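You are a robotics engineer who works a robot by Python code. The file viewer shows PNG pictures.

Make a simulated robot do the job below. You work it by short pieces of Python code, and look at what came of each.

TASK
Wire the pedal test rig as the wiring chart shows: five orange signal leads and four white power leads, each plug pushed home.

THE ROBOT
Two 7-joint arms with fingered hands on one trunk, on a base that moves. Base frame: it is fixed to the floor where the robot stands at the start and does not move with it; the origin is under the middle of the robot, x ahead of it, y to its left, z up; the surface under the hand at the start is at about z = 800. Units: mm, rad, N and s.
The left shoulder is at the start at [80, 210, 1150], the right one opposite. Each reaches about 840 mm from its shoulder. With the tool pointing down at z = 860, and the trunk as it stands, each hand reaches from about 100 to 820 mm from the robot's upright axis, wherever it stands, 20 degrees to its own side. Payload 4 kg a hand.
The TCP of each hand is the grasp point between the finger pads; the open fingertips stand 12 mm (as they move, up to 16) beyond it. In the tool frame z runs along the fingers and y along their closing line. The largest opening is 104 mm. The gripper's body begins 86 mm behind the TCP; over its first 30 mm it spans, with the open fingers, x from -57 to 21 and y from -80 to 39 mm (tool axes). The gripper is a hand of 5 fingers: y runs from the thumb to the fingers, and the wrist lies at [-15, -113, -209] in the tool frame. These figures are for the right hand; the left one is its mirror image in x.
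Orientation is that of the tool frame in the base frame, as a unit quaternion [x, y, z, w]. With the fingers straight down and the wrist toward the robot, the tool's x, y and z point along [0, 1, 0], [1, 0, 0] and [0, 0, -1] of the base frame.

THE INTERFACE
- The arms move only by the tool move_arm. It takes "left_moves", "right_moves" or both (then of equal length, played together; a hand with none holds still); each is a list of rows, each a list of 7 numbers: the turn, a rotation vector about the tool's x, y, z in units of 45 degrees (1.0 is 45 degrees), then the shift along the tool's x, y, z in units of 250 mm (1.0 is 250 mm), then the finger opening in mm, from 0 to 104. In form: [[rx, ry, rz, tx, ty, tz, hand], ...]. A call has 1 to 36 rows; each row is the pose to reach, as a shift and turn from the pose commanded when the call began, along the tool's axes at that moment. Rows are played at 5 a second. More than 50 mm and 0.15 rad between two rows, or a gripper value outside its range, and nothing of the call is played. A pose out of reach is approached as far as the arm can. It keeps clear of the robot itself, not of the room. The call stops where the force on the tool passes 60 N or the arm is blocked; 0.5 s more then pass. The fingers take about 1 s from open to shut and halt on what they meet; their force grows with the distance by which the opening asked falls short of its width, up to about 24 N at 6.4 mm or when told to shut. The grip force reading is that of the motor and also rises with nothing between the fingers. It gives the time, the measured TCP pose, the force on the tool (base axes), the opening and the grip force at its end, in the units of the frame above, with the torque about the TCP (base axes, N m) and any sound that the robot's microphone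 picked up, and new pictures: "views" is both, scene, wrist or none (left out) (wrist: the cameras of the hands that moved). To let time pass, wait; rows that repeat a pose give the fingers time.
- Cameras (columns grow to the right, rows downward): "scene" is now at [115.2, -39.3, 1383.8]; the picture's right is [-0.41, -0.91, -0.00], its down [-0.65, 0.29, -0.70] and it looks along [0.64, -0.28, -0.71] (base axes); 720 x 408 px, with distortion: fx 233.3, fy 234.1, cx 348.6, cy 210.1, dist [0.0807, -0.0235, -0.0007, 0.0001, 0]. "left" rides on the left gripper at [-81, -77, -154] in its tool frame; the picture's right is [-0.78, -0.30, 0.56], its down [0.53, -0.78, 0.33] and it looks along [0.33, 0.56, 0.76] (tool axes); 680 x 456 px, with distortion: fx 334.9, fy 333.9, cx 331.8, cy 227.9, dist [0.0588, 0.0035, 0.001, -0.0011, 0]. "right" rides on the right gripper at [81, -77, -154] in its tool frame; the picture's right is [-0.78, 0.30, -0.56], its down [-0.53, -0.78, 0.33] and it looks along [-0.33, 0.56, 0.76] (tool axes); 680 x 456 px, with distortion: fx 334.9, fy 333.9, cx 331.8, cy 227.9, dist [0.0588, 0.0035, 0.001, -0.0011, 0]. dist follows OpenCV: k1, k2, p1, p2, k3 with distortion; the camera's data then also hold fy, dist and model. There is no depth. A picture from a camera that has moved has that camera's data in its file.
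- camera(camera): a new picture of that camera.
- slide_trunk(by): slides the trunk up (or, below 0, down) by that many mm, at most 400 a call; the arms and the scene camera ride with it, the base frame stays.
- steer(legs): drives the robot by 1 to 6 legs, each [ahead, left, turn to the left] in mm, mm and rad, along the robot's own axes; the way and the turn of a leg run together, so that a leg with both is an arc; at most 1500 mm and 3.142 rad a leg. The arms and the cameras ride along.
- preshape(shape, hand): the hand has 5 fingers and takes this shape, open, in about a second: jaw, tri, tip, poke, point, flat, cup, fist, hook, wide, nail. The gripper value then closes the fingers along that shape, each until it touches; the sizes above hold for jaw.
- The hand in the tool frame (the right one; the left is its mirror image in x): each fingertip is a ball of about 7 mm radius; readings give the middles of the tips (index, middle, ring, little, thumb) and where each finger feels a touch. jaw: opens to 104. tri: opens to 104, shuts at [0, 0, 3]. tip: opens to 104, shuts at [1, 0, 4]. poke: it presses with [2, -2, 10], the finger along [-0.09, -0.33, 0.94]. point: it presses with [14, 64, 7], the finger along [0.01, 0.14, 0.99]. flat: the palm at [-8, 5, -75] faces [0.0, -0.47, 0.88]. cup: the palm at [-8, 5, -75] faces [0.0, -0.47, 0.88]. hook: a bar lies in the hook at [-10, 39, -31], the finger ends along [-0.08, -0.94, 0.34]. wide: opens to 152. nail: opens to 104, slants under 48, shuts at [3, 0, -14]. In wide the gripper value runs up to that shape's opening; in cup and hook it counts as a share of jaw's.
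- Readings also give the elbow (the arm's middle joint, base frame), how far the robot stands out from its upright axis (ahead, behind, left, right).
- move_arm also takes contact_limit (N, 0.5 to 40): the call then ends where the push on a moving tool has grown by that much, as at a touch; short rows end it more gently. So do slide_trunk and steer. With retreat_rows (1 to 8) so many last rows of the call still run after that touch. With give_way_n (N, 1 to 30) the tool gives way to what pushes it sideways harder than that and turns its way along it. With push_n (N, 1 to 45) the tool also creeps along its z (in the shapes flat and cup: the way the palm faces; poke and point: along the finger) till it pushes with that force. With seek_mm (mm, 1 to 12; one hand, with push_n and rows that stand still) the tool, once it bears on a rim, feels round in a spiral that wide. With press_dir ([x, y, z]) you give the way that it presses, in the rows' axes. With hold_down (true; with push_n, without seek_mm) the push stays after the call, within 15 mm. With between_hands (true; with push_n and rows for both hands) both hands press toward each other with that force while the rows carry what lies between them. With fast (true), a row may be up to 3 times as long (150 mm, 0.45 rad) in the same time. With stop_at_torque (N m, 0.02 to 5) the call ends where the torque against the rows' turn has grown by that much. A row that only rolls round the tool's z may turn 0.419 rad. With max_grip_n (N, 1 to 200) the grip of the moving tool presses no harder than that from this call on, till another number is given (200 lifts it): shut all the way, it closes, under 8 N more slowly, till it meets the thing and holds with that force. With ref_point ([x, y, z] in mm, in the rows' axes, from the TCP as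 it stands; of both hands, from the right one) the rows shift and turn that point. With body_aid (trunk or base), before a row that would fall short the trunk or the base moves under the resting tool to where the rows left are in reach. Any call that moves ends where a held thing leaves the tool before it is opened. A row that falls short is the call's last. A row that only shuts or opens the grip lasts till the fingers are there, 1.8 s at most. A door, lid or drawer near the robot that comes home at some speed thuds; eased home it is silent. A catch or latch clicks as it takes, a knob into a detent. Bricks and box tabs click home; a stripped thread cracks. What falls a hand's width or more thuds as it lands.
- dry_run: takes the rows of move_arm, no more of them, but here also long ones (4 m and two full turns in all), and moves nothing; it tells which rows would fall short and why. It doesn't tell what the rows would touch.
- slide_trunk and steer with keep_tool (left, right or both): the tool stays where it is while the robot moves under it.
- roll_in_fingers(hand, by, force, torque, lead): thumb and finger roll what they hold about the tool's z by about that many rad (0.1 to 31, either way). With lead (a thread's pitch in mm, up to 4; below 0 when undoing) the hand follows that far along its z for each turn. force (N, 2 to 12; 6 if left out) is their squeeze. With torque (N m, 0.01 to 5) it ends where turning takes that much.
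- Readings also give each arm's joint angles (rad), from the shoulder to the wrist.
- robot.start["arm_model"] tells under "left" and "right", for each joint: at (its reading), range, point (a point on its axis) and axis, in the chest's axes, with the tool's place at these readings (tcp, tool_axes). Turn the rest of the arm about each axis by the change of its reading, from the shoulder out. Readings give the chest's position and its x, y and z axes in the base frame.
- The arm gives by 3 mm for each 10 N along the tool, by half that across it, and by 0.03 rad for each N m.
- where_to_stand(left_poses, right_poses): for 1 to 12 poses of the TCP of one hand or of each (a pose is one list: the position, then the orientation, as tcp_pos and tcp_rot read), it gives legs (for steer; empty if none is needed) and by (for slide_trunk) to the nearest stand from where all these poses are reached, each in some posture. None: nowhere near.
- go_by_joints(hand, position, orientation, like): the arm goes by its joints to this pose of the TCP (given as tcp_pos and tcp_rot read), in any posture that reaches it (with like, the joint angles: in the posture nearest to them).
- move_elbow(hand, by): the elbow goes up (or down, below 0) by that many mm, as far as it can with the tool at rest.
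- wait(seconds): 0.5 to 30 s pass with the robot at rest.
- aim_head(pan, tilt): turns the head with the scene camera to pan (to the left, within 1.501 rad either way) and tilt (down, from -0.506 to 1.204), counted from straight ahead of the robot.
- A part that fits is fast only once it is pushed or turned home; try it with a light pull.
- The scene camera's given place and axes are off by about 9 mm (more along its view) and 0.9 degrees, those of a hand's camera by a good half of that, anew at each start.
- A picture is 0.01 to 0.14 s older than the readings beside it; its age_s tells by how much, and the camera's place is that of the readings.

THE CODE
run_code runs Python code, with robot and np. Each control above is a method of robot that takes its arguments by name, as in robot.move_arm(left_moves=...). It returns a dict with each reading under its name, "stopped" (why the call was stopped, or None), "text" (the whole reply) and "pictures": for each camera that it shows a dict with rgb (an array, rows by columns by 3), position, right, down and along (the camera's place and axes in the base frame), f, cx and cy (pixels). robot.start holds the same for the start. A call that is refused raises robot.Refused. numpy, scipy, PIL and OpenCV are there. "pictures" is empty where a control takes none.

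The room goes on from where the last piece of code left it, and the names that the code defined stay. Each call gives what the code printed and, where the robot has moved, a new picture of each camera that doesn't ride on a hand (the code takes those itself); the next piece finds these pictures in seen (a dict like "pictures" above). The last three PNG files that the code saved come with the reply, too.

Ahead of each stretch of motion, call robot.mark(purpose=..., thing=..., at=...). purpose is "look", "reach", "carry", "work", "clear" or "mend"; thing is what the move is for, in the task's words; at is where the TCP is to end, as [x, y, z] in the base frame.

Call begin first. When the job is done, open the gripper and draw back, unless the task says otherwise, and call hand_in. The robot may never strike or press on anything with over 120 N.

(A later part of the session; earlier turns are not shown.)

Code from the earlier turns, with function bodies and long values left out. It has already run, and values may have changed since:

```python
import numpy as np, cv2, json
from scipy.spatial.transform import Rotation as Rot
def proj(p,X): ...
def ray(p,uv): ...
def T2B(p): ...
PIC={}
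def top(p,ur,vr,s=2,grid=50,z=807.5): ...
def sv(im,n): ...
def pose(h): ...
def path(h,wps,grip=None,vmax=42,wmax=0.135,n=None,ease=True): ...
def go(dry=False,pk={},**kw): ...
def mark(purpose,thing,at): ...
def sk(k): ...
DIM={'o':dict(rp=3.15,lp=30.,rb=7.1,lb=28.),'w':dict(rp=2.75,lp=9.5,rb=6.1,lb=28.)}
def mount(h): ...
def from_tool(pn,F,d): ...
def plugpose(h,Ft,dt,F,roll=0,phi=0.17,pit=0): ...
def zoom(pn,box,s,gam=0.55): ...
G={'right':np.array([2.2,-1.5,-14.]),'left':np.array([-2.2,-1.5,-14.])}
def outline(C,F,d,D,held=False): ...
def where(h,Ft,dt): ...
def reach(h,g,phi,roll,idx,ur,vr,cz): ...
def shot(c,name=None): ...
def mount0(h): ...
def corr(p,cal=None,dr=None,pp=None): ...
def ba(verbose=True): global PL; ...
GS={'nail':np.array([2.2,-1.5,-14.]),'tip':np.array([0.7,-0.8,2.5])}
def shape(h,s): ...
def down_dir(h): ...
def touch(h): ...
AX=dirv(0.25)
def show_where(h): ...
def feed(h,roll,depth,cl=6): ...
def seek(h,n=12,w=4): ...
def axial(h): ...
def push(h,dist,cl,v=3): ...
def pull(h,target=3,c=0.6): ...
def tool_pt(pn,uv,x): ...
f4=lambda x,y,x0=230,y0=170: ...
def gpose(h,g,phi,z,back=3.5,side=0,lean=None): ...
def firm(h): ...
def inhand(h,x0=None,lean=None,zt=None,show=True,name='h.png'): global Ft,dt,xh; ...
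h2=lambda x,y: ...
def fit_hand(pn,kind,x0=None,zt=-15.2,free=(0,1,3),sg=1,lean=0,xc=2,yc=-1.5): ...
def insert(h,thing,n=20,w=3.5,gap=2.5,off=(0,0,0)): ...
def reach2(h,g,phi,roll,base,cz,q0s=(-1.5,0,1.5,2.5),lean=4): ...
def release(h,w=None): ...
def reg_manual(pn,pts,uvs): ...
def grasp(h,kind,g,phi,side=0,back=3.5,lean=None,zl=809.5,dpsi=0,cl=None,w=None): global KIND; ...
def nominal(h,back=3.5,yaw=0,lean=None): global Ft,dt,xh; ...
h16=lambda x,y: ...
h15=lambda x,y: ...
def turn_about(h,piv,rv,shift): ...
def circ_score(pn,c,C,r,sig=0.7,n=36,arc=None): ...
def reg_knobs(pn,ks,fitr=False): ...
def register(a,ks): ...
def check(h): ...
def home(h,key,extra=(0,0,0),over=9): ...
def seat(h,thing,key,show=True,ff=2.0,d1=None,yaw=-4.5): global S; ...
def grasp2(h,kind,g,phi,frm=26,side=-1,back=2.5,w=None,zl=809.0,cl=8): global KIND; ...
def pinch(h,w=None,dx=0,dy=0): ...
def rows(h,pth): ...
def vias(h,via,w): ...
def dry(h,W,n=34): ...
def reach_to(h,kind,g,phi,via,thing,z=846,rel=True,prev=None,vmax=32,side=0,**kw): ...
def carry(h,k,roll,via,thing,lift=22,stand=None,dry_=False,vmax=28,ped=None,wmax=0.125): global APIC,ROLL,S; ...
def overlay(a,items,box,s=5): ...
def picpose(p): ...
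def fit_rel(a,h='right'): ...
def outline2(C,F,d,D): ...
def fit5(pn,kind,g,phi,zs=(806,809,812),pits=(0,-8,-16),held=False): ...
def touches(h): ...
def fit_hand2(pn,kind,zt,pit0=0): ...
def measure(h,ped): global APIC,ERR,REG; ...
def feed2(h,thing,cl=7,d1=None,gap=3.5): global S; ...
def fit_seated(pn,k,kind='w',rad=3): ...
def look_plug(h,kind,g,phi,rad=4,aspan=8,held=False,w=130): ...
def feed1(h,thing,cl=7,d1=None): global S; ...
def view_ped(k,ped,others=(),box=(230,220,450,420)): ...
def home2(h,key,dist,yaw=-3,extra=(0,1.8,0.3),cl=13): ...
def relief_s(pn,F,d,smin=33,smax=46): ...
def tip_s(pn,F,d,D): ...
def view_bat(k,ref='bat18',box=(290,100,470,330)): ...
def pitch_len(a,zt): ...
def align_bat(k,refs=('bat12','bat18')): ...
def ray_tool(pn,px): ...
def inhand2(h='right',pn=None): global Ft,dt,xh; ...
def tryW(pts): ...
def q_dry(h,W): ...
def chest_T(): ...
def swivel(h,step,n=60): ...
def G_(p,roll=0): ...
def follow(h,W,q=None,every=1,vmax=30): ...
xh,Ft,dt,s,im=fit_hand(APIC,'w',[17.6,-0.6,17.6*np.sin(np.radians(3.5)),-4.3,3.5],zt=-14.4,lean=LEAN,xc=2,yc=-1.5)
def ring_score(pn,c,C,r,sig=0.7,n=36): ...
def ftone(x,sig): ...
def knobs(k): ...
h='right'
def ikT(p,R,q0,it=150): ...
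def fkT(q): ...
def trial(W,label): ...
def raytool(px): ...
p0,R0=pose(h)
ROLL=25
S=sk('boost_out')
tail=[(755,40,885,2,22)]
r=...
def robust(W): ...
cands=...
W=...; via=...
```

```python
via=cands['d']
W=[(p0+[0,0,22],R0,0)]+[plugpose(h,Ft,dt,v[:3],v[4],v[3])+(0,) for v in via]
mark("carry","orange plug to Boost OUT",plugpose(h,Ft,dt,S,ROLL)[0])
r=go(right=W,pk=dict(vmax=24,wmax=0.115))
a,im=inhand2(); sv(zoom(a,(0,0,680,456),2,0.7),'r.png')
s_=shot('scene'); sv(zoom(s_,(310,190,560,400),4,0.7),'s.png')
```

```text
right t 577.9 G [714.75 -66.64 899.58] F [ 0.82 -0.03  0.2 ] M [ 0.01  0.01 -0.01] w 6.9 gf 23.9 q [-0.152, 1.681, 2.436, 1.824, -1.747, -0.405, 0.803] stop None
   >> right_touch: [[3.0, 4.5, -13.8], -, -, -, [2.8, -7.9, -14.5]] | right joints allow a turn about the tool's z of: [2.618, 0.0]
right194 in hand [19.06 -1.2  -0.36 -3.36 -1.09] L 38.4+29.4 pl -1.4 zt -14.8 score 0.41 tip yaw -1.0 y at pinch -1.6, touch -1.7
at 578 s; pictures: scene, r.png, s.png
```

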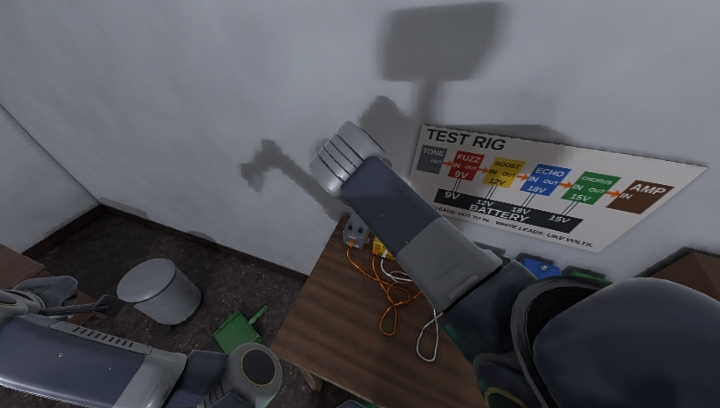

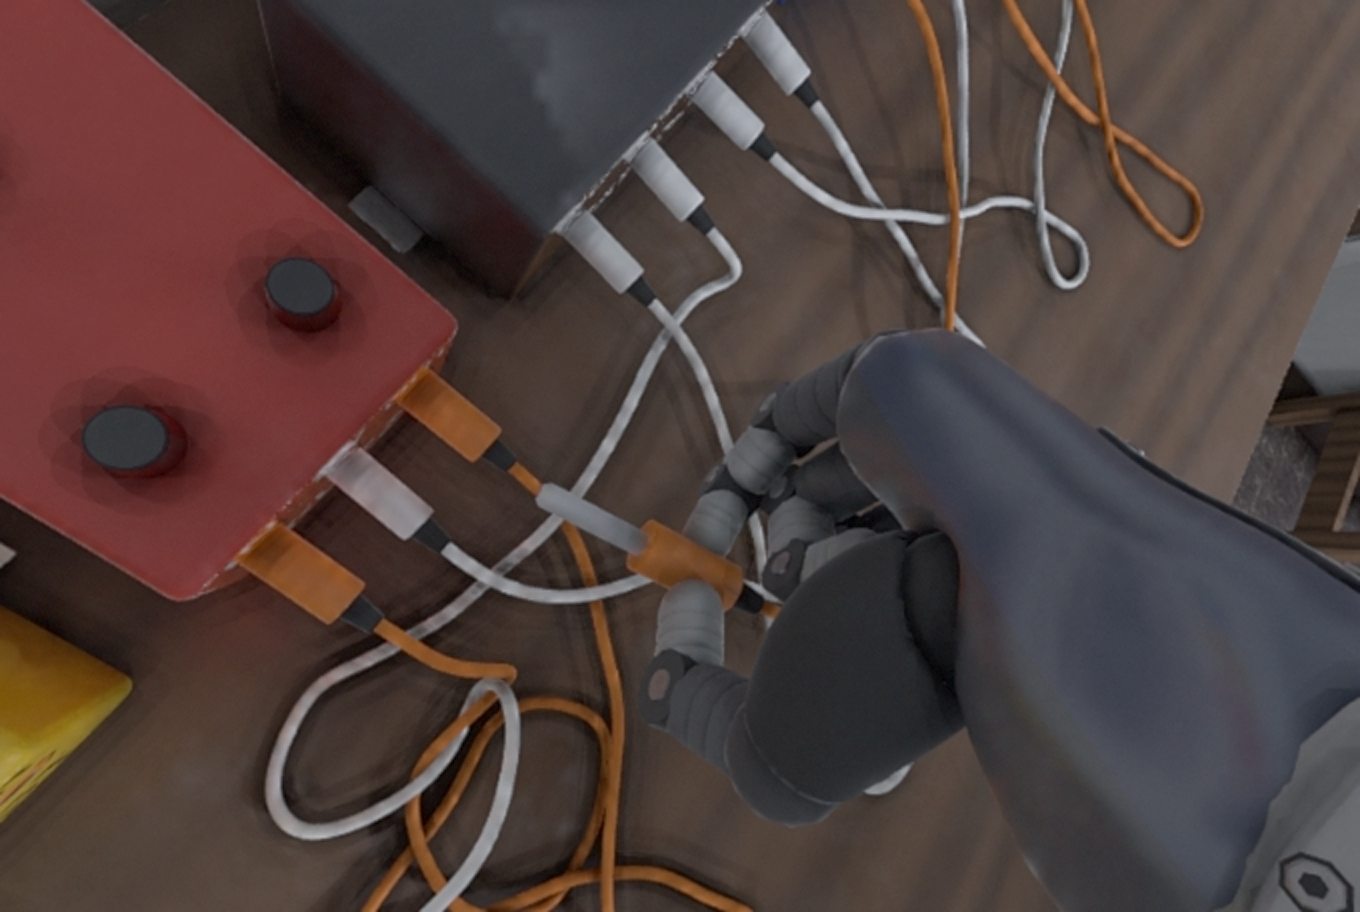

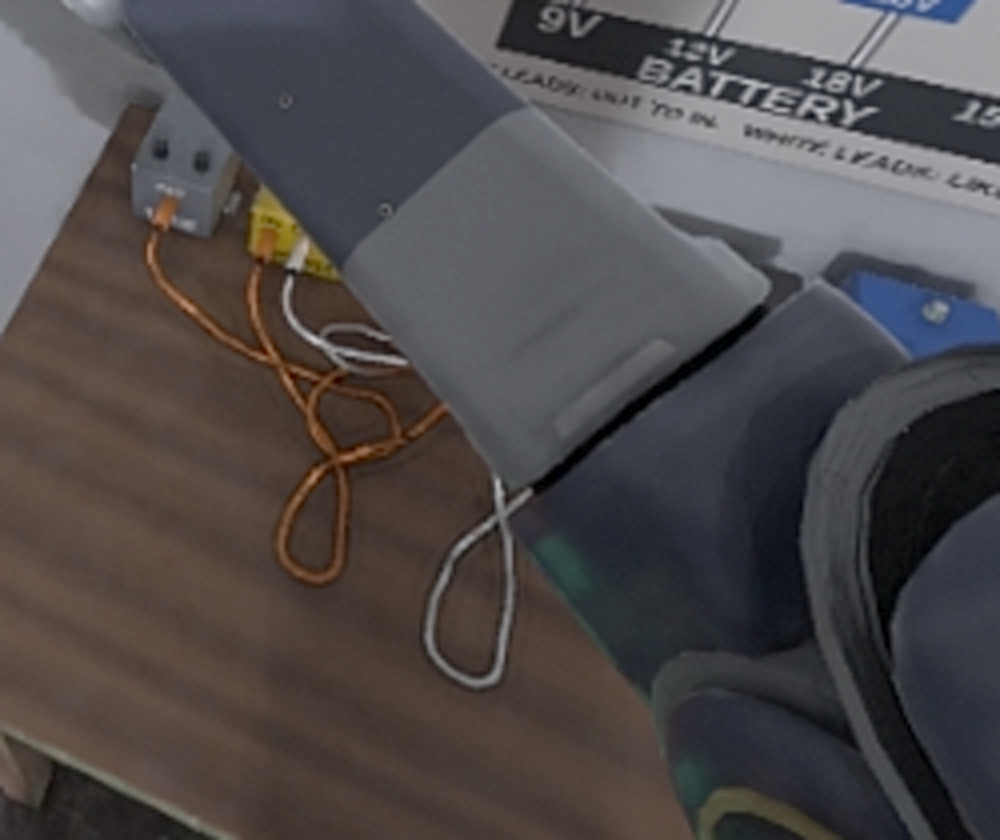

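```python
via=[(755,35,890,3,23)]
W=[plugpose(h,Ft,dt,v[:3],v[4],v[3])+(0,) for v in via]+[plugpose(h,Ft,dt,S-AX*40+[0,0,0.5],ROLL)+(0,)]
rb=robust(W); print(rb)
if all(x.startswith('ok') for x in rb):
    print(carry('right','boost_out',25,via,'orange plug to Boost OUT',lift=0,ped=['boost_v'],stand=40,vmax=16,wmax=0.08))
```

```text
['ok13', 'ok11', 'ok9', 'ok8']
13 rows to play
7 rows: every row is in reach
right fingertips at the last pose, as now bent (base frame): [[787.0, -118.0, 838.0], [772.0, -123.0, 883.0], [755.0, -119.0, 889.0], [743.0, -116.0, 895.0], [791.0, -99.0, 849.0]]
right t 581.0 G [744.8   62.45 843.45] F [-0.62 -0.44 -0.5 ] M [-0.    0.02 -0.01] w 6.9 gf 24.3 q [-0.386, 1.379, 2.229, 1.386, -1.735, -0.843, 1.503] stop None
   >> right_touch: [[2.9, 4.3, -12.7], -, -, -, [2.5, -8.2, -14.1]] | right joints allow a turn about the tool's z of: [2.094, -0.524]
right196 in hand [19.1  -0.9   0.47 -2.76  1.4 ] L 39.1+30.3 pl 1.8 zt -14.3 score 0.44 tip yaw -1.0 y at pinch -1.5, touch -1.9
   F-S [-38.41   0.35   0.03] yaw 0.6 pitch -2.6
   reg [ 0.97 -2.51  2.33] score 0.31 2 knobs
   camera-reading [ 0.57 -2.79  0.5 ] ERR [0.39 0.27 1.84]
True
at 581 s; pictures: scene, r.png
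```

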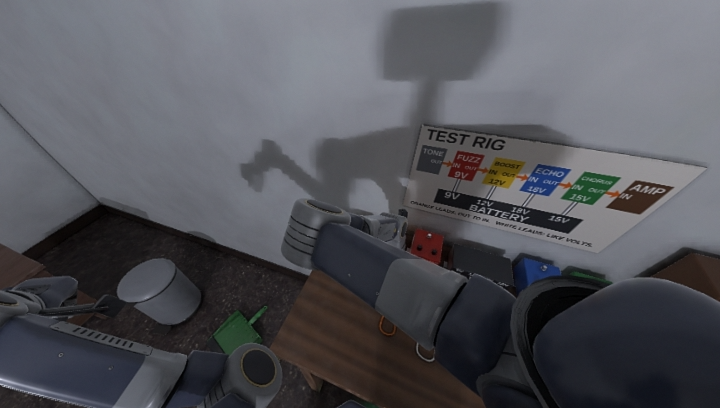

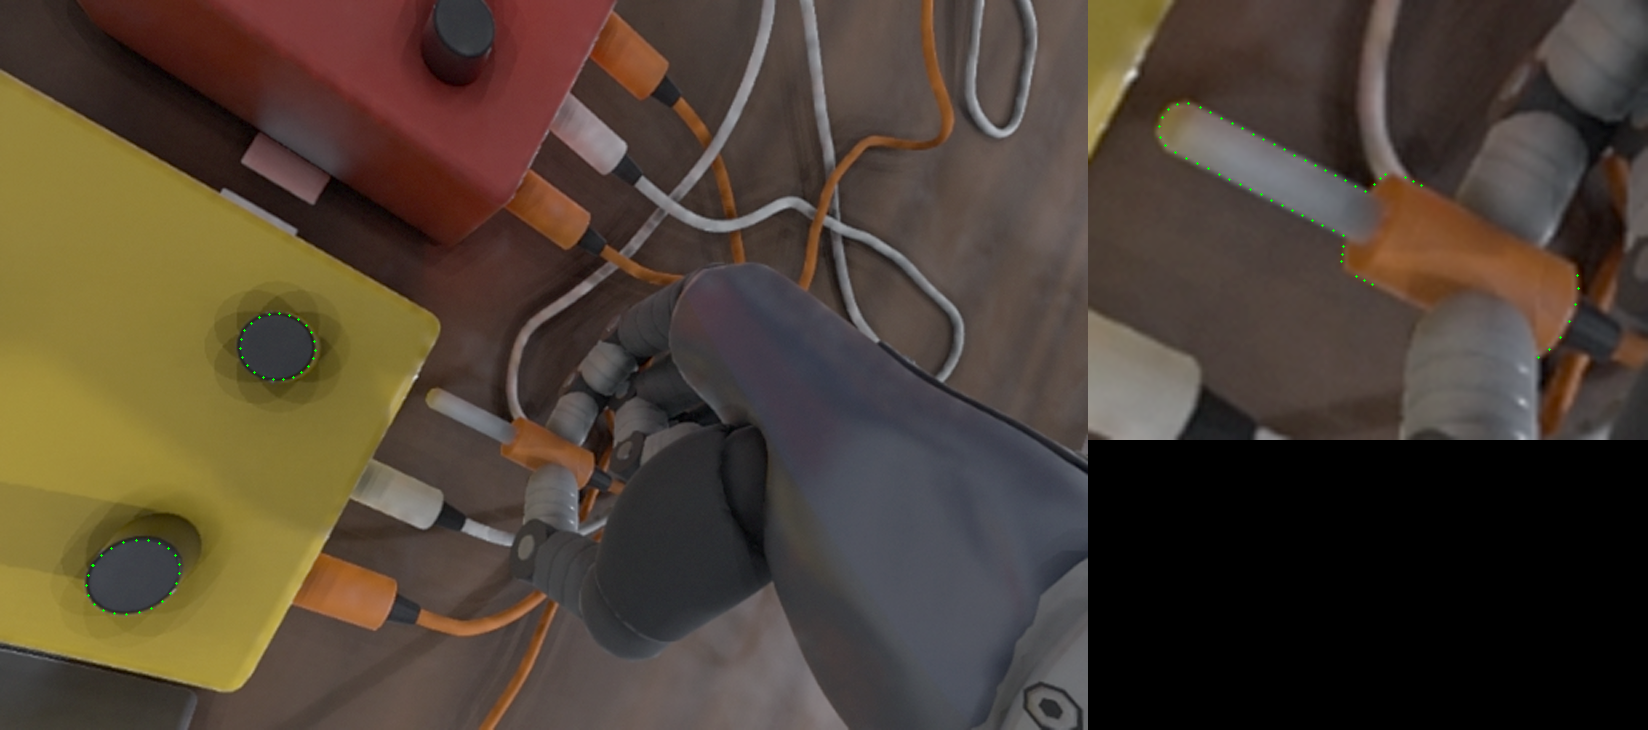

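```python
ERR=np.array([0.4,0.6,0.7])
depth,r=feed1('right','orange plug into Boost OUT',cl=8)
view_ped('boost_out',['boost_v'],['boost_v','boost_in'],(230,190,450,420))
```

```text
right t 583.5 G [767.46  61.26 843.05] F [-3.49  0.99  1.  ] M [ 0.01 -0.03  0.  ] w 6.9 gf 24.8 q [-0.36, 1.351, 2.189, 1.33, -1.731, -0.833, 1.529] stop None
   >> right_touch: [[4.1, 5.0, -13.2], -, -, -, [2.9, -7.8, -15.6]] | right joints allow a turn about the tool's z of: [1.92, -0.524]
   F-S [-16.14  -1.48  -0.17] yaw 0.5 pitch 0.1
   depth 13.3
   reg [ 2.17 -1.02  1.66] score 0.32 2 knobs
   F-S by picture [-15.48  -1.07  -0.17]
at 583 s; pictures: scene, a.png
```

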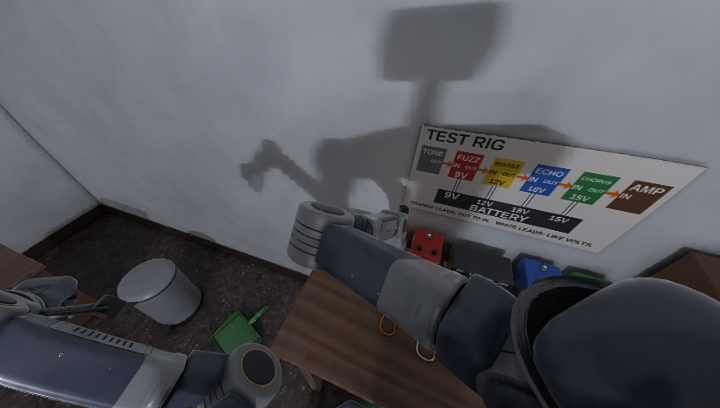

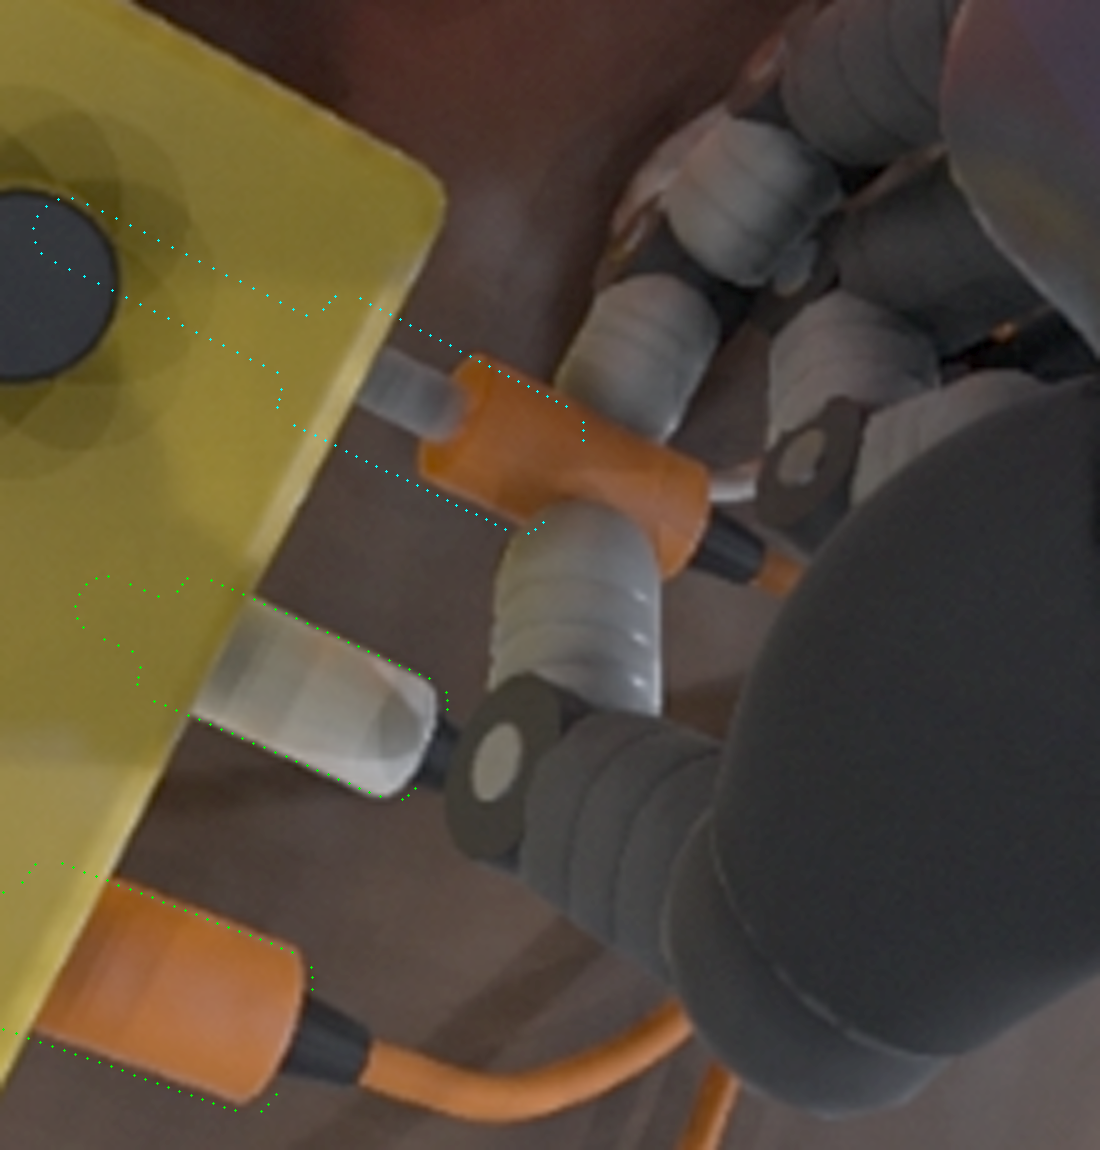

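```python
sn=home2('right','boost_out',25.5,yaw=-3.5,extra=(0,1.3,0.2),cl=17)
view_ped('boost_out',['boost_v'],['boost_v','boost_in'],(230,190,450,420))
```

```text
right t 585.8 G [787.42  61.36 843.14] F [-17.38  -2.43  -0.6 ] M [ 0.04 -0.2  -0.15] w 7.0 gf 24.0 q [-0.3, 1.34, 2.154, 1.236, -1.787, -0.888, 1.648] stop None
   >> right_touch: [[3.0, 5.6, -13.5], -, -, -, [0.6, -7.8, -14.7]] | right joints allow a turn about the tool's z of: [1.745, -0.524] | heard: snap
   F-S [ 3.78 -2.63 -0.16] yaw -3.3 pitch -0.2
SNAP
right t 587.1 G [783.97  62.68 842.85] F [ 4.28 -1.33 -0.1 ] M [0.04 0.01 0.06] w 6.7 gf 24.1 q [-0.328, 1.347, 2.162, 1.278, -1.763, -0.864, 1.623] stop None
   >> right_touch: [[3.0, 4.6, -13.0], -, -, -, [3.5, -8.7, -14.7]] | right joints allow a turn about the tool's z of: [1.92, -0.524]
   F-S [ 0.33 -1.19 -0.27] yaw -2.9 pitch 0.4
   pull 4.3 N
   reg [ 1.4  -2.4   1.07] score 0.34 2 knobs
   F-S by picture [ 0.75 -0.4  -0.87]
at 587 s; pictures: scene, a.png
```

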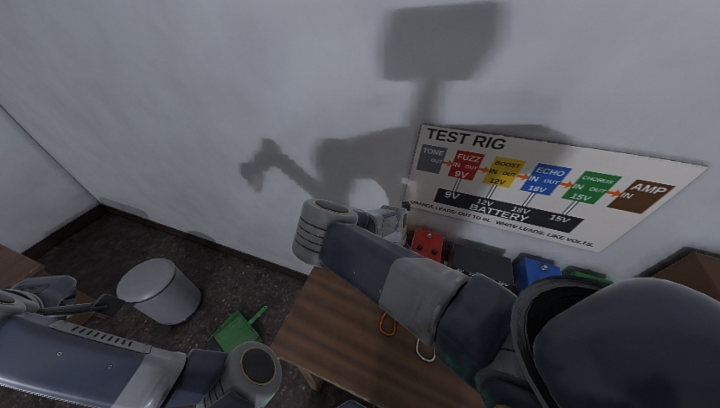

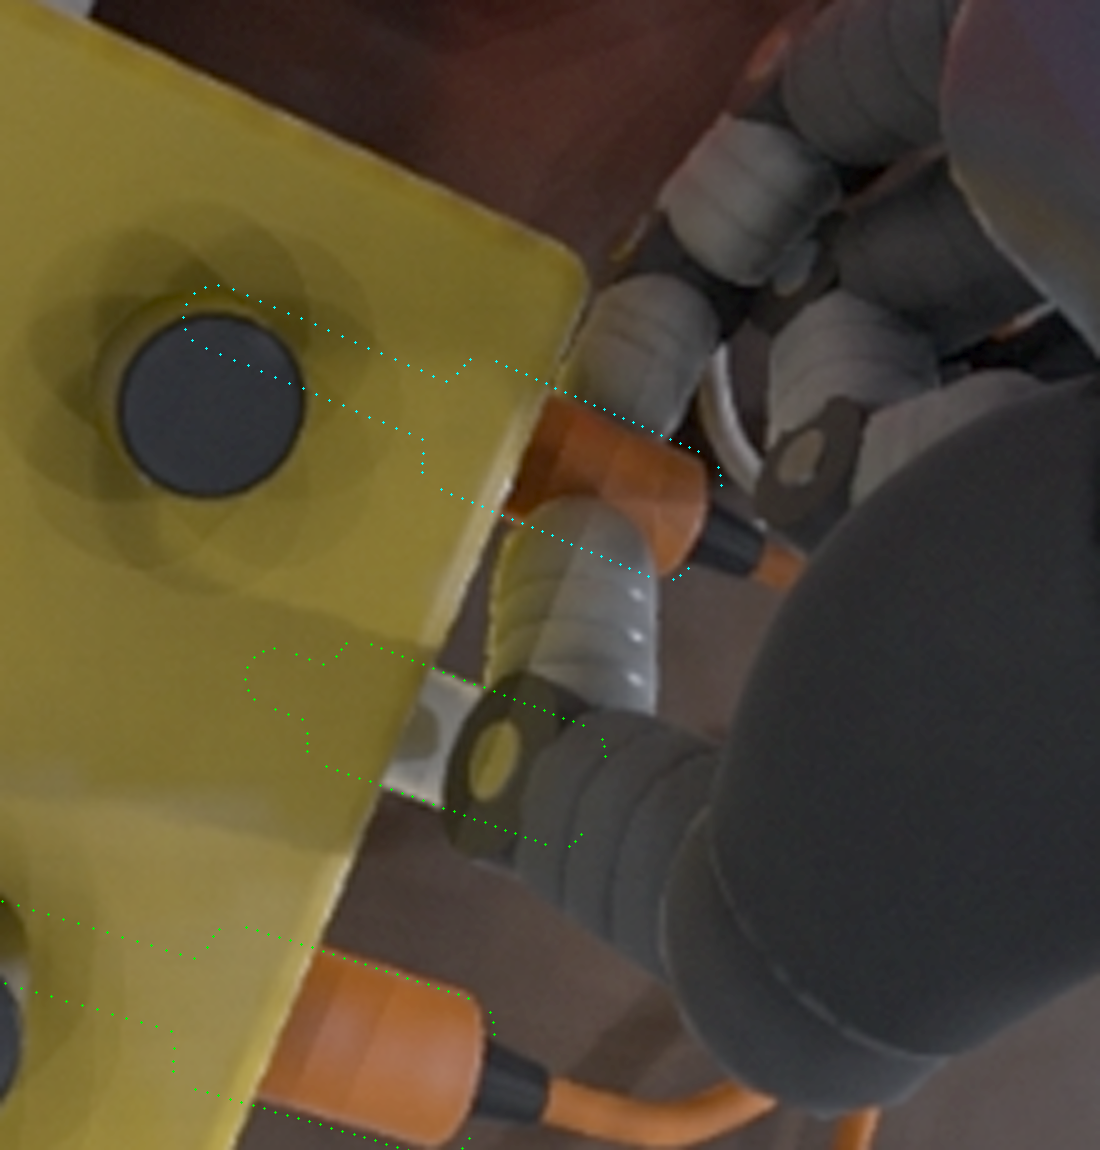

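```python
print(GS if 'GS' in globals() else None); print(DIM['w'])
im=top(PIC['right194'],(745,825),(-300,-120),8,20,z=842.8); sv((255*(im/255.)**0.75).astype(np.uint8),'t.png')
for k in ['bat9','bat12','bat15','bat18']:
    x,s,e2,los=fit_seated('right194',k); print(k,x,s)
sv(zoom('right194',(260,0,440,170),7,0.7),'r.png')
```

```text
{'nail': array([  2.2,  -1.5, -14. ]), 'tip': array([ 0.7, -0.8,  2.5])}
{'rp': 2.75, 'lp': 9.5, 'rb': 6.1, 'lb': 28.0}
bat9 [-1.13 -1.03] 0.591740300303798
bat12 [-0.94 -0.72] 0.6286183144469122
bat15 [-0.94 -3.07] 0.6040610994135152
bat18 [-0.77 -0.5 ] 0.6122412347448705
at 587 s; pictures: t.png, r.png
```

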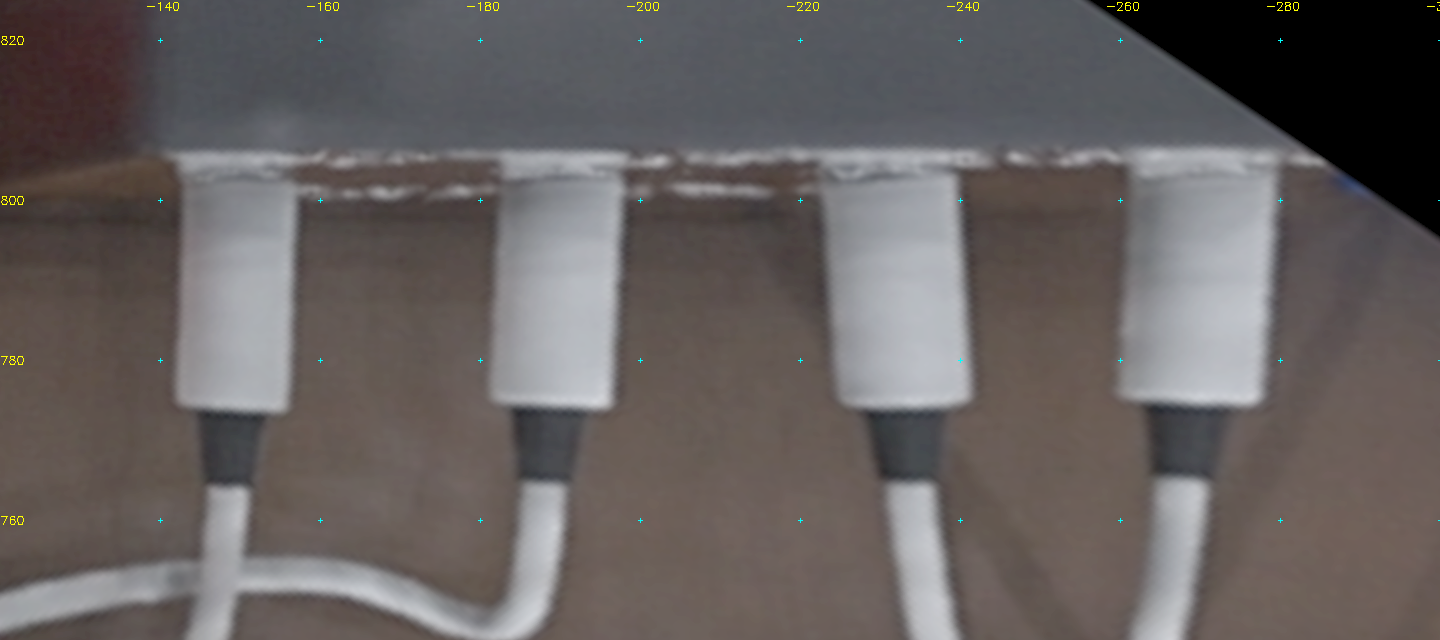

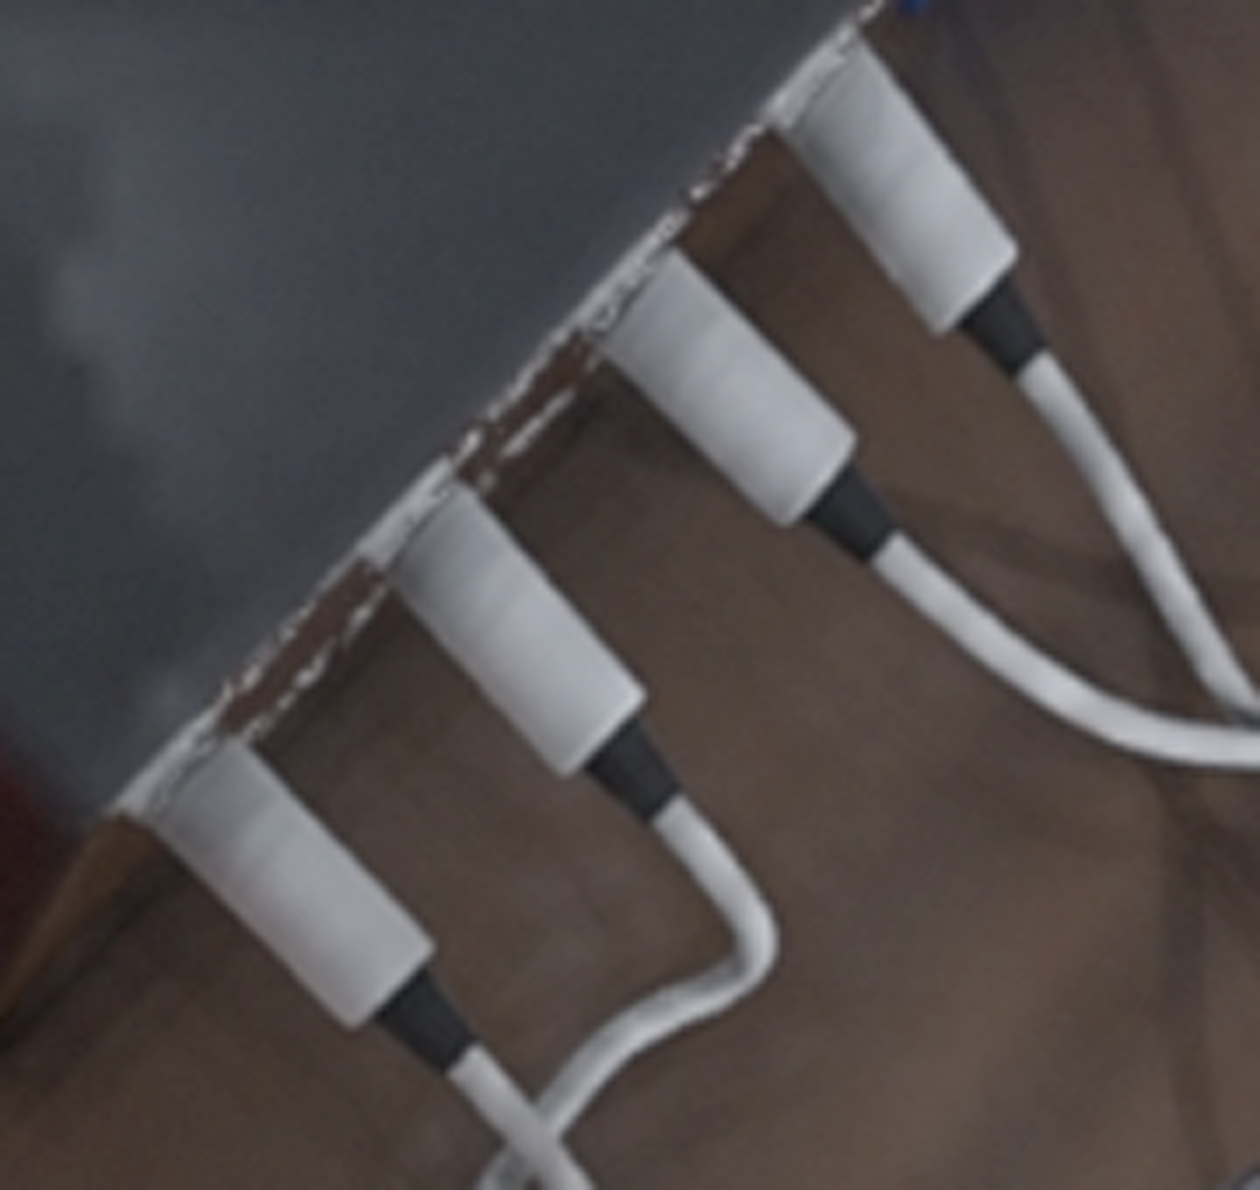

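```python
ims=[]
for k in ['right189','right178','right158','right163','right170','right165']:
    c=corr(PIC[k]); P=proj(c,T2B(np.array([sk(j)+AX*d for j in ['bat12','bat15','bat18'] for d in (5,-45)])))
    P=P[(P[:,0]>-50)&(P[:,1]>-50)]
    if len(P)==0: continue
    cx,cy=P.mean(0); x0=int(np.clip(cx-55,0,570)); y0=int(np.clip(cy-55,0,346)); print(k,x0,y0)
    ims.append(zoom(k,(x0,y0,x0+110,y0+110),5,0.7))
sv(np.vstack([np.hstack(ims[:3]),np.hstack(ims[3:6])]),'t.png')
```

```text
right189 365 4
right178 342 0
right158 223 0
right163 271 86
right170 284 72
right165 285 97
at 587 s; pictures: t.png
```

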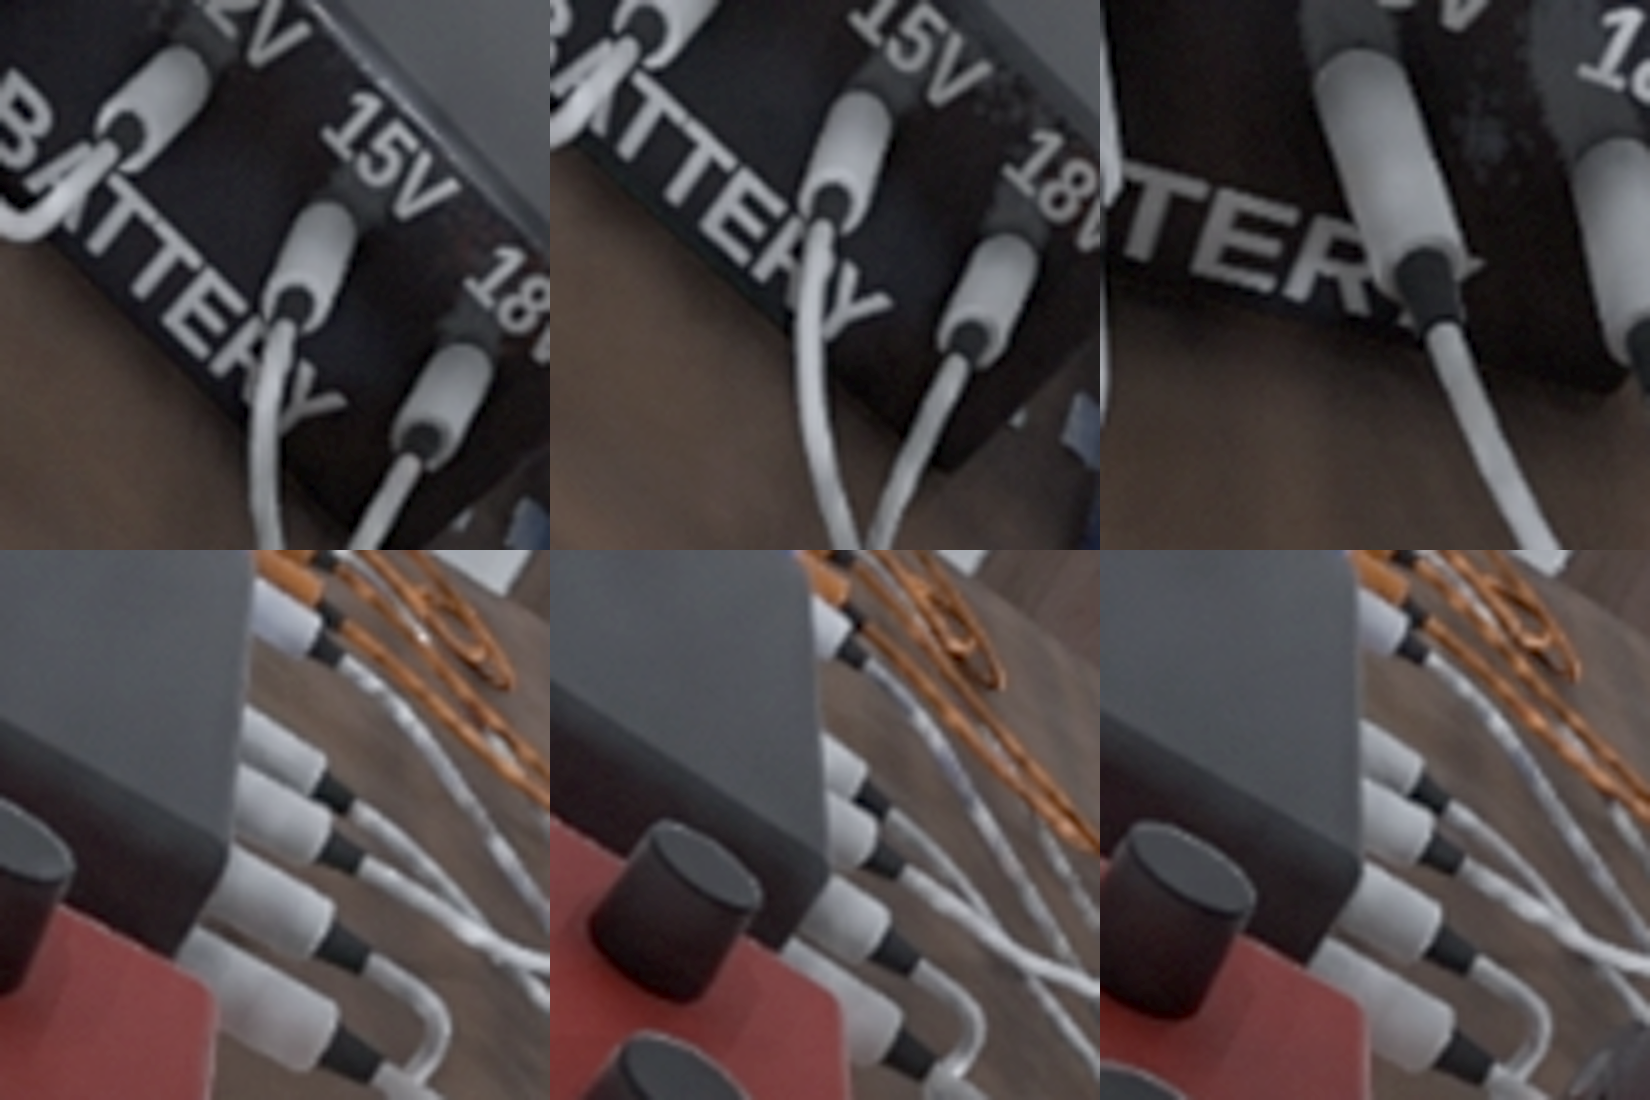

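```python
L=[]
for k,p in PIC.items():
    st=p.get('st',{})
    if p.get('cam') in('right','left') and 'tip' in str(st.get(p['cam']+'_shape','')): 
        print(k,st['t'],st[p['cam']+'_shape'],st[p['cam']+'_gripper_width'],st[p['cam']+'_fingertips']); L.append(k)
if L:
    sel=L[-6:]; ims=[zoom(k,(260,150,480,400),2.5,0.7) for k in sel]
    while len(ims)<6: ims.append(ims[-1]*0)
    sv(np.vstack([np.hstack(ims[:3]),np.hstack(ims[3:6])]),'t.png')
```

```text
right2 9.7 tip 27.4 [[-0.5, 20.6, 4.0], [-9.4, -3.8, -47.7], [-24.7, -6.6, -56.0], [-37.0, -7.8, -61.8], [0.7, -21.5, 3.0]]
left3 9.7 tip 26.8 [[0.1, 20.7, 3.8], [9.3, -4.0, -47.0], [24.5, -7.0, -55.1], [37.2, -8.1, -62.1], [0.2, -22.7, 3.7]]
right5 11.2 tip 27.0 [[-0.5, 20.6, 4.0], [-9.4, -3.8, -47.7], [-24.7, -6.6, -56.0], [-37.0, -7.8, -61.8], [0.7, -21.5, 3.0]]
right6 13.1 tip 27.9 [[-0.1, 19.9, 4.0], [-9.4, -3.8, -47.7], [-24.7, -6.6, -56.0], [-37.0, -7.8, -61.8], [0.1, -21.3, 1.7]]
right7 14.3 tip 29.1 [[-0.1, 19.9, 4.0], [-9.4, -3.8, -47.7], [-24.7, -6.6, -56.0], [-37.0, -7.8, -61.8], [0.1, -21.3, 1.7]]
right8 16.0 tip 8.2 [[1.0, 9.0, 2.3], [-7.4, -3.0, -53.1], [-24.9, -7.9, -60.9], [-35.8, -8.2, -67.1], [0.4, -11.2, 2.2]]
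right9 17.6 tip 8.1 [[1.0, 9.0, 2.3], [-9.6, -1.9, -58.7], [-24.2, -4.5, -65.4], [-36.2, -4.9, -70.0], [0.4, -11.2, 2.2]]
right10 21.0 tip 0.0 [[1.8, 5.7, 3.9], [-9.0, -3.9, -47.6], [-24.6, -6.3, -56.2], [-36.6, -8.6, -62.4], [0.0, -7.1, 3.7]]
right33 74.3 tip 29.4 [[1.5, 15.2, 3.1], [-7.8, -3.9, -47.7], [-24.6, -7.0, -55.7], [-37.3, -7.9, -61.9], [0.9, -22.3, 1.9]]
right34 76.3 tip 25.5 [[0.5, 18.6, 4.2], [-8.7, -3.7, -47.2], [-25.4, -7.1, -55.6], [-37.3, -7.9, -61.9], [0.3, -19.3, 2.7]]
right35 78.2 tip 8.9 [[1.9, 10.6, 4.6], [-8.0, -4.2, -53.9], [-25.9, -7.6, -62.1], [-36.4, -7.7, -66.8], [1.1, -12.6, 2.9]]
right36 79.1 tip 7.9 [[1.0, 9.8, 4.4], [-8.4, -3.1, -58.7], [-25.3, -5.1, -65.1], [-36.9, -5.9, -69.9], [1.1, -11.2, 2.3]]
right37 80.7 tip 8.6 [[1.5, 11.0, 4.1], [-7.7, -2.0, -58.7], [-24.6, -4.7, -65.4], [-37.3, -6.2, -70.9], [1.6, -11.0, 3.0]]
right39 80.7 tip 8.6 [[1.5, 11.0, 4.1], [-7.7, -2.0, -58.7], [-24.6, -4.7, -65.4], [-37.3, -6.2, -70.9], [1.6, -11.0, 3.0]]
right40 84.7 tip 9.0 [[1.5, 11.0, 4.1], [-7.7, -2.0, -58.7], [-24.6, -4.7, -65.4], [-37.3, -6.2, -70.9], [2.0, -11.1, 3.2]]
right41 86.1 tip 8.0 [[0.9, 10.0, 4.0], [-7.7, -2.0, -58.7], [-24.6, -4.7, -65.4], [-37.3, -6.2, -70.9], [2.2, -11.4, 3.3]]
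right42 88.5 tip 7.5 [[2.1, 10.2, 4.4], [-7.7, -2.0, -58.7], [-24.6, -4.7, -65.4], [-37.3, -6.2, -70.9], [0.6, -10.6, 1.5]]
right43 90.8 tip 7.0 [[4.0, -1.2, -0.1], [-8.5, -2.7, -56.9], [-25.6, -5.2, -64.5], [-35.6, -6.1, -69.4], [-5.3, -4.4, 0.1]]
right44 93.3 tip 28.2 [[-0.1, 20.4, 4.0], [-8.7, -4.3, -46.8], [-24.8, -7.3, -56.6], [-35.8, -8.7, -62.1], [0.0, -20.7, 3.1]]
right45 94.9 tip 29.0 [[-0.1, 20.4, 4.0], [-8.7, -4.3, -46.8], [-24.9, -7.6, -54.9], [-35.8, -8.7, -62.1], [0.1, -22.1, 3.0]]
right46 98.1 tip 9.2 [[0.3, 9.6, 4.0], [-9.0, -2.5, -52.1], [-24.4, -7.4, -60.2], [-36.1, -8.3, -66.4], [0.2, -12.3, 2.0]]
right47 103.7 tip 8.5 [[0.3, 9.6, 4.0], [-9.3, -1.8, -57.8], [-25.7, -3.9, -65.8], [-37.2, -4.9, -71.1], [-3.5, -11.8, 2.3]]
right48 104.6 tip 8.4 [[0.3, 9.6, 4.0], [-9.3, -1.8, -57.8], [-25.7, -3.9, -65.8], [-37.2, -4.9, -71.1], [-2.0, -12.0, 1.6]]
right49 107.8 tip 28.3 [[0.4, 22.0, 3.6], [-8.5, -3.9, -47.0], [-24.5, -7.1, -55.6], [-36.0, -7.9, -62.1], [0.3, -22.6, 3.0]]
left192 573.2 tip 26.9 [[0.1, 20.7, 3.8], [9.3, -4.0, -47.0], [24.5, -7.0, -55.1], [37.2, -8.1, -62.1], [0.4, -22.4, 3.7]]
at 587 s; pictures: t.png
```

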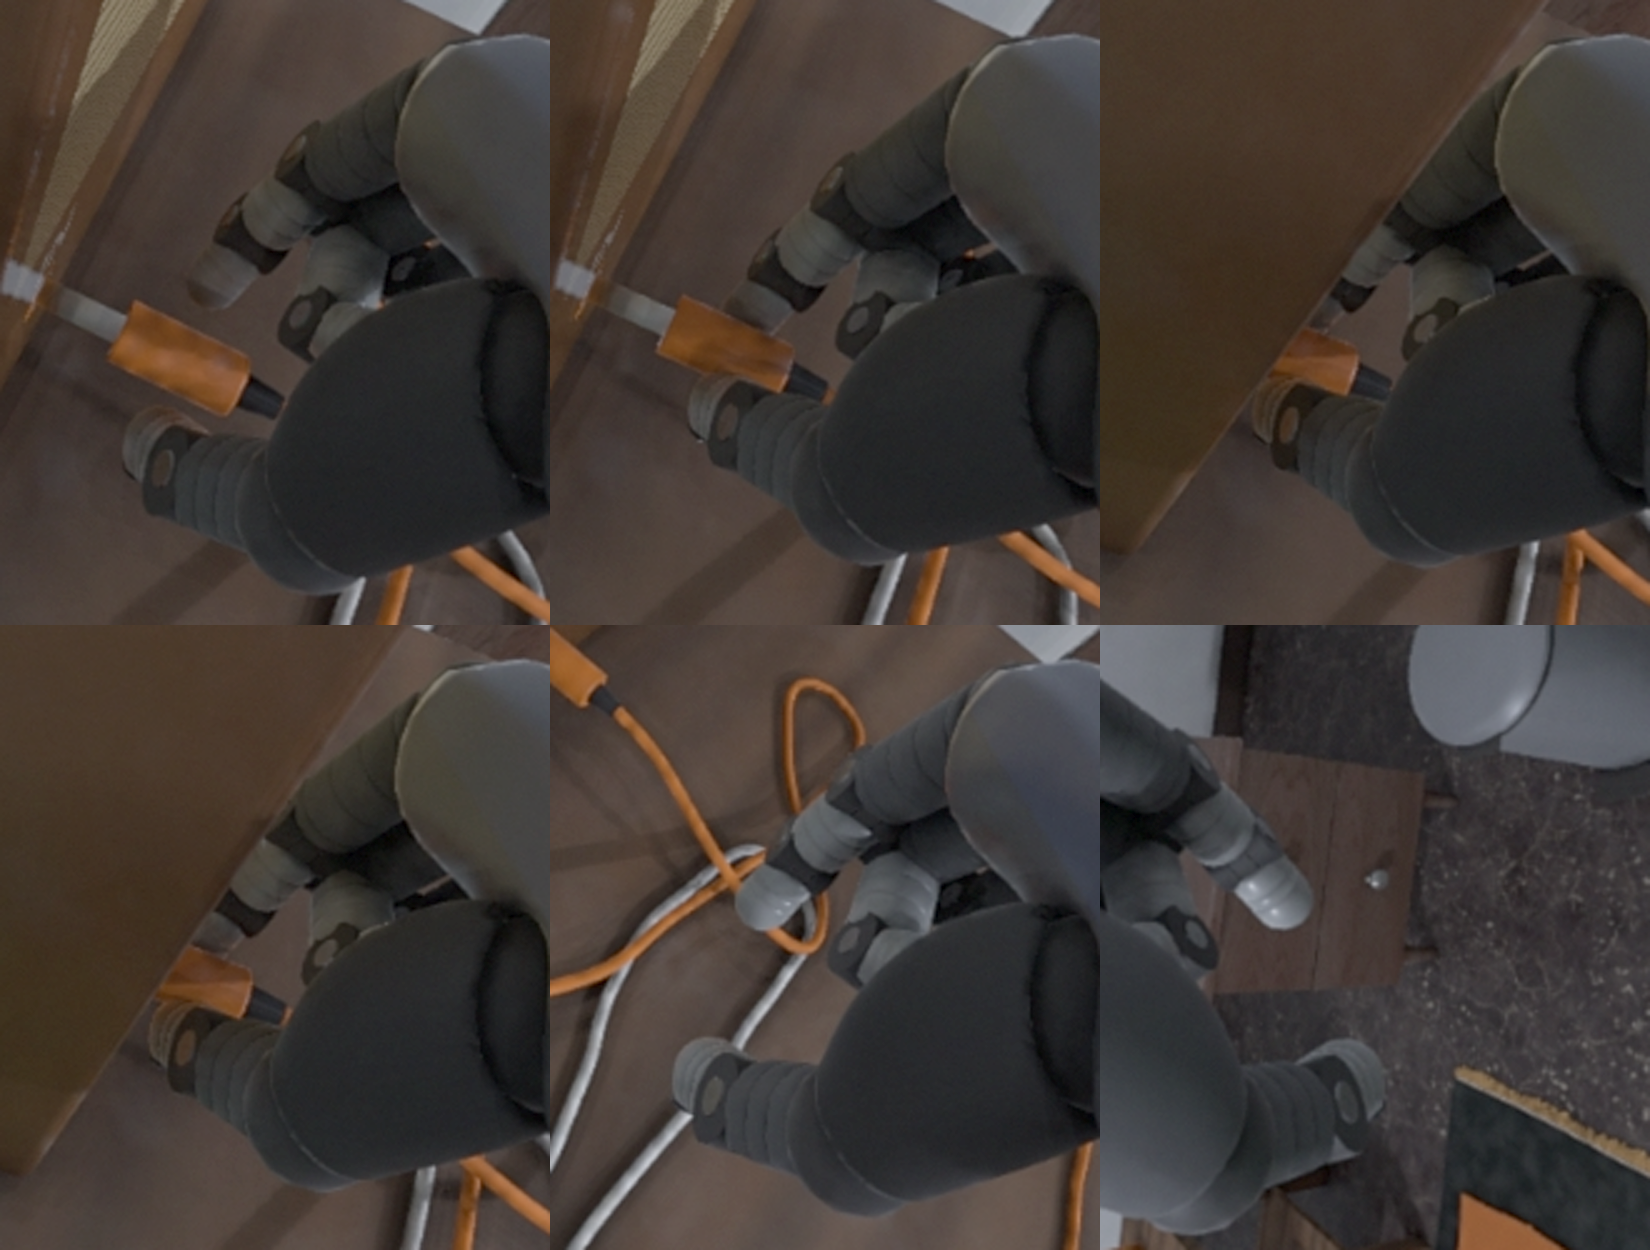

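```python
def raytool2(pn,px):
    st=PIC[pn]['st']; c=corr(PIC[pn]); P=np.array(st['right_tcp_pos']); R=Rot.from_quat(st['right_tcp_rot']).as_matrix()
    return R.T@(c['position']-P), R.T@ray(c,px)
for pn,ox,items in [('right45',0,[('idx DIP',(232,215),7),('idx PIP',(295,150),8.5),('th IP',(162,465),9)]),('right46',550,[('idx DIP',(765,255),7),('idx PIP',(833,182),8.5),('th IP',(725,422),9)])]:
    for nm,px,xp in items:
        o,d=raytool2(pn,np.array([260+(px[0]-ox)/2.5-.5,150+px[1]/2.5-.5])); t=(xp-o[0])/d[0]; print(pn,nm,o+t*d)
print(sk('bat15'),AX)
p0,R0=pose(h); up=[(p0-R0[:,2]*22-AX*6,R0,20)]
Gs=G['right'].copy()
for nm,via in [('a',[(765,55,925,0,20),(760,-80,940,5,8),(765,-228,925,0,0)]),('b',[(765,55,925,0,20),(770,-80,935,5,15),(775,-228,915,0,0)])]:
    W=up+vias(h,via,20); print(nm,robust(W))
    W+= [G_((785,-228,843+16.5,0,0))]; print(nm,robust(W))
```

```text
right45 idx DIP [  7.    31.56 -10.07]
right45 idx PIP [  8.5   40.85 -31.07]
right45 th IP [  9.   -31.8  -18.86]
right46 idx DIP [ 7.   21.32 -6.48]
right46 idx PIP [  8.5   32.72 -28.17]
right46 th IP [  9.   -22.28 -16.56]
[ 803.42 -228.14  842.84] [1. 0. 0.]
a ['ok29', 'ok24', 'ok20', 'ok18']
a ['ok34', 'ok28', 'ok24', 'ok20']
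b ['ok29', 'ok24', 'ok20', 'ok18']
b ['ok33', 'ok27', 'ok23', 'ok20']
at 587 s; pictures: scene
```

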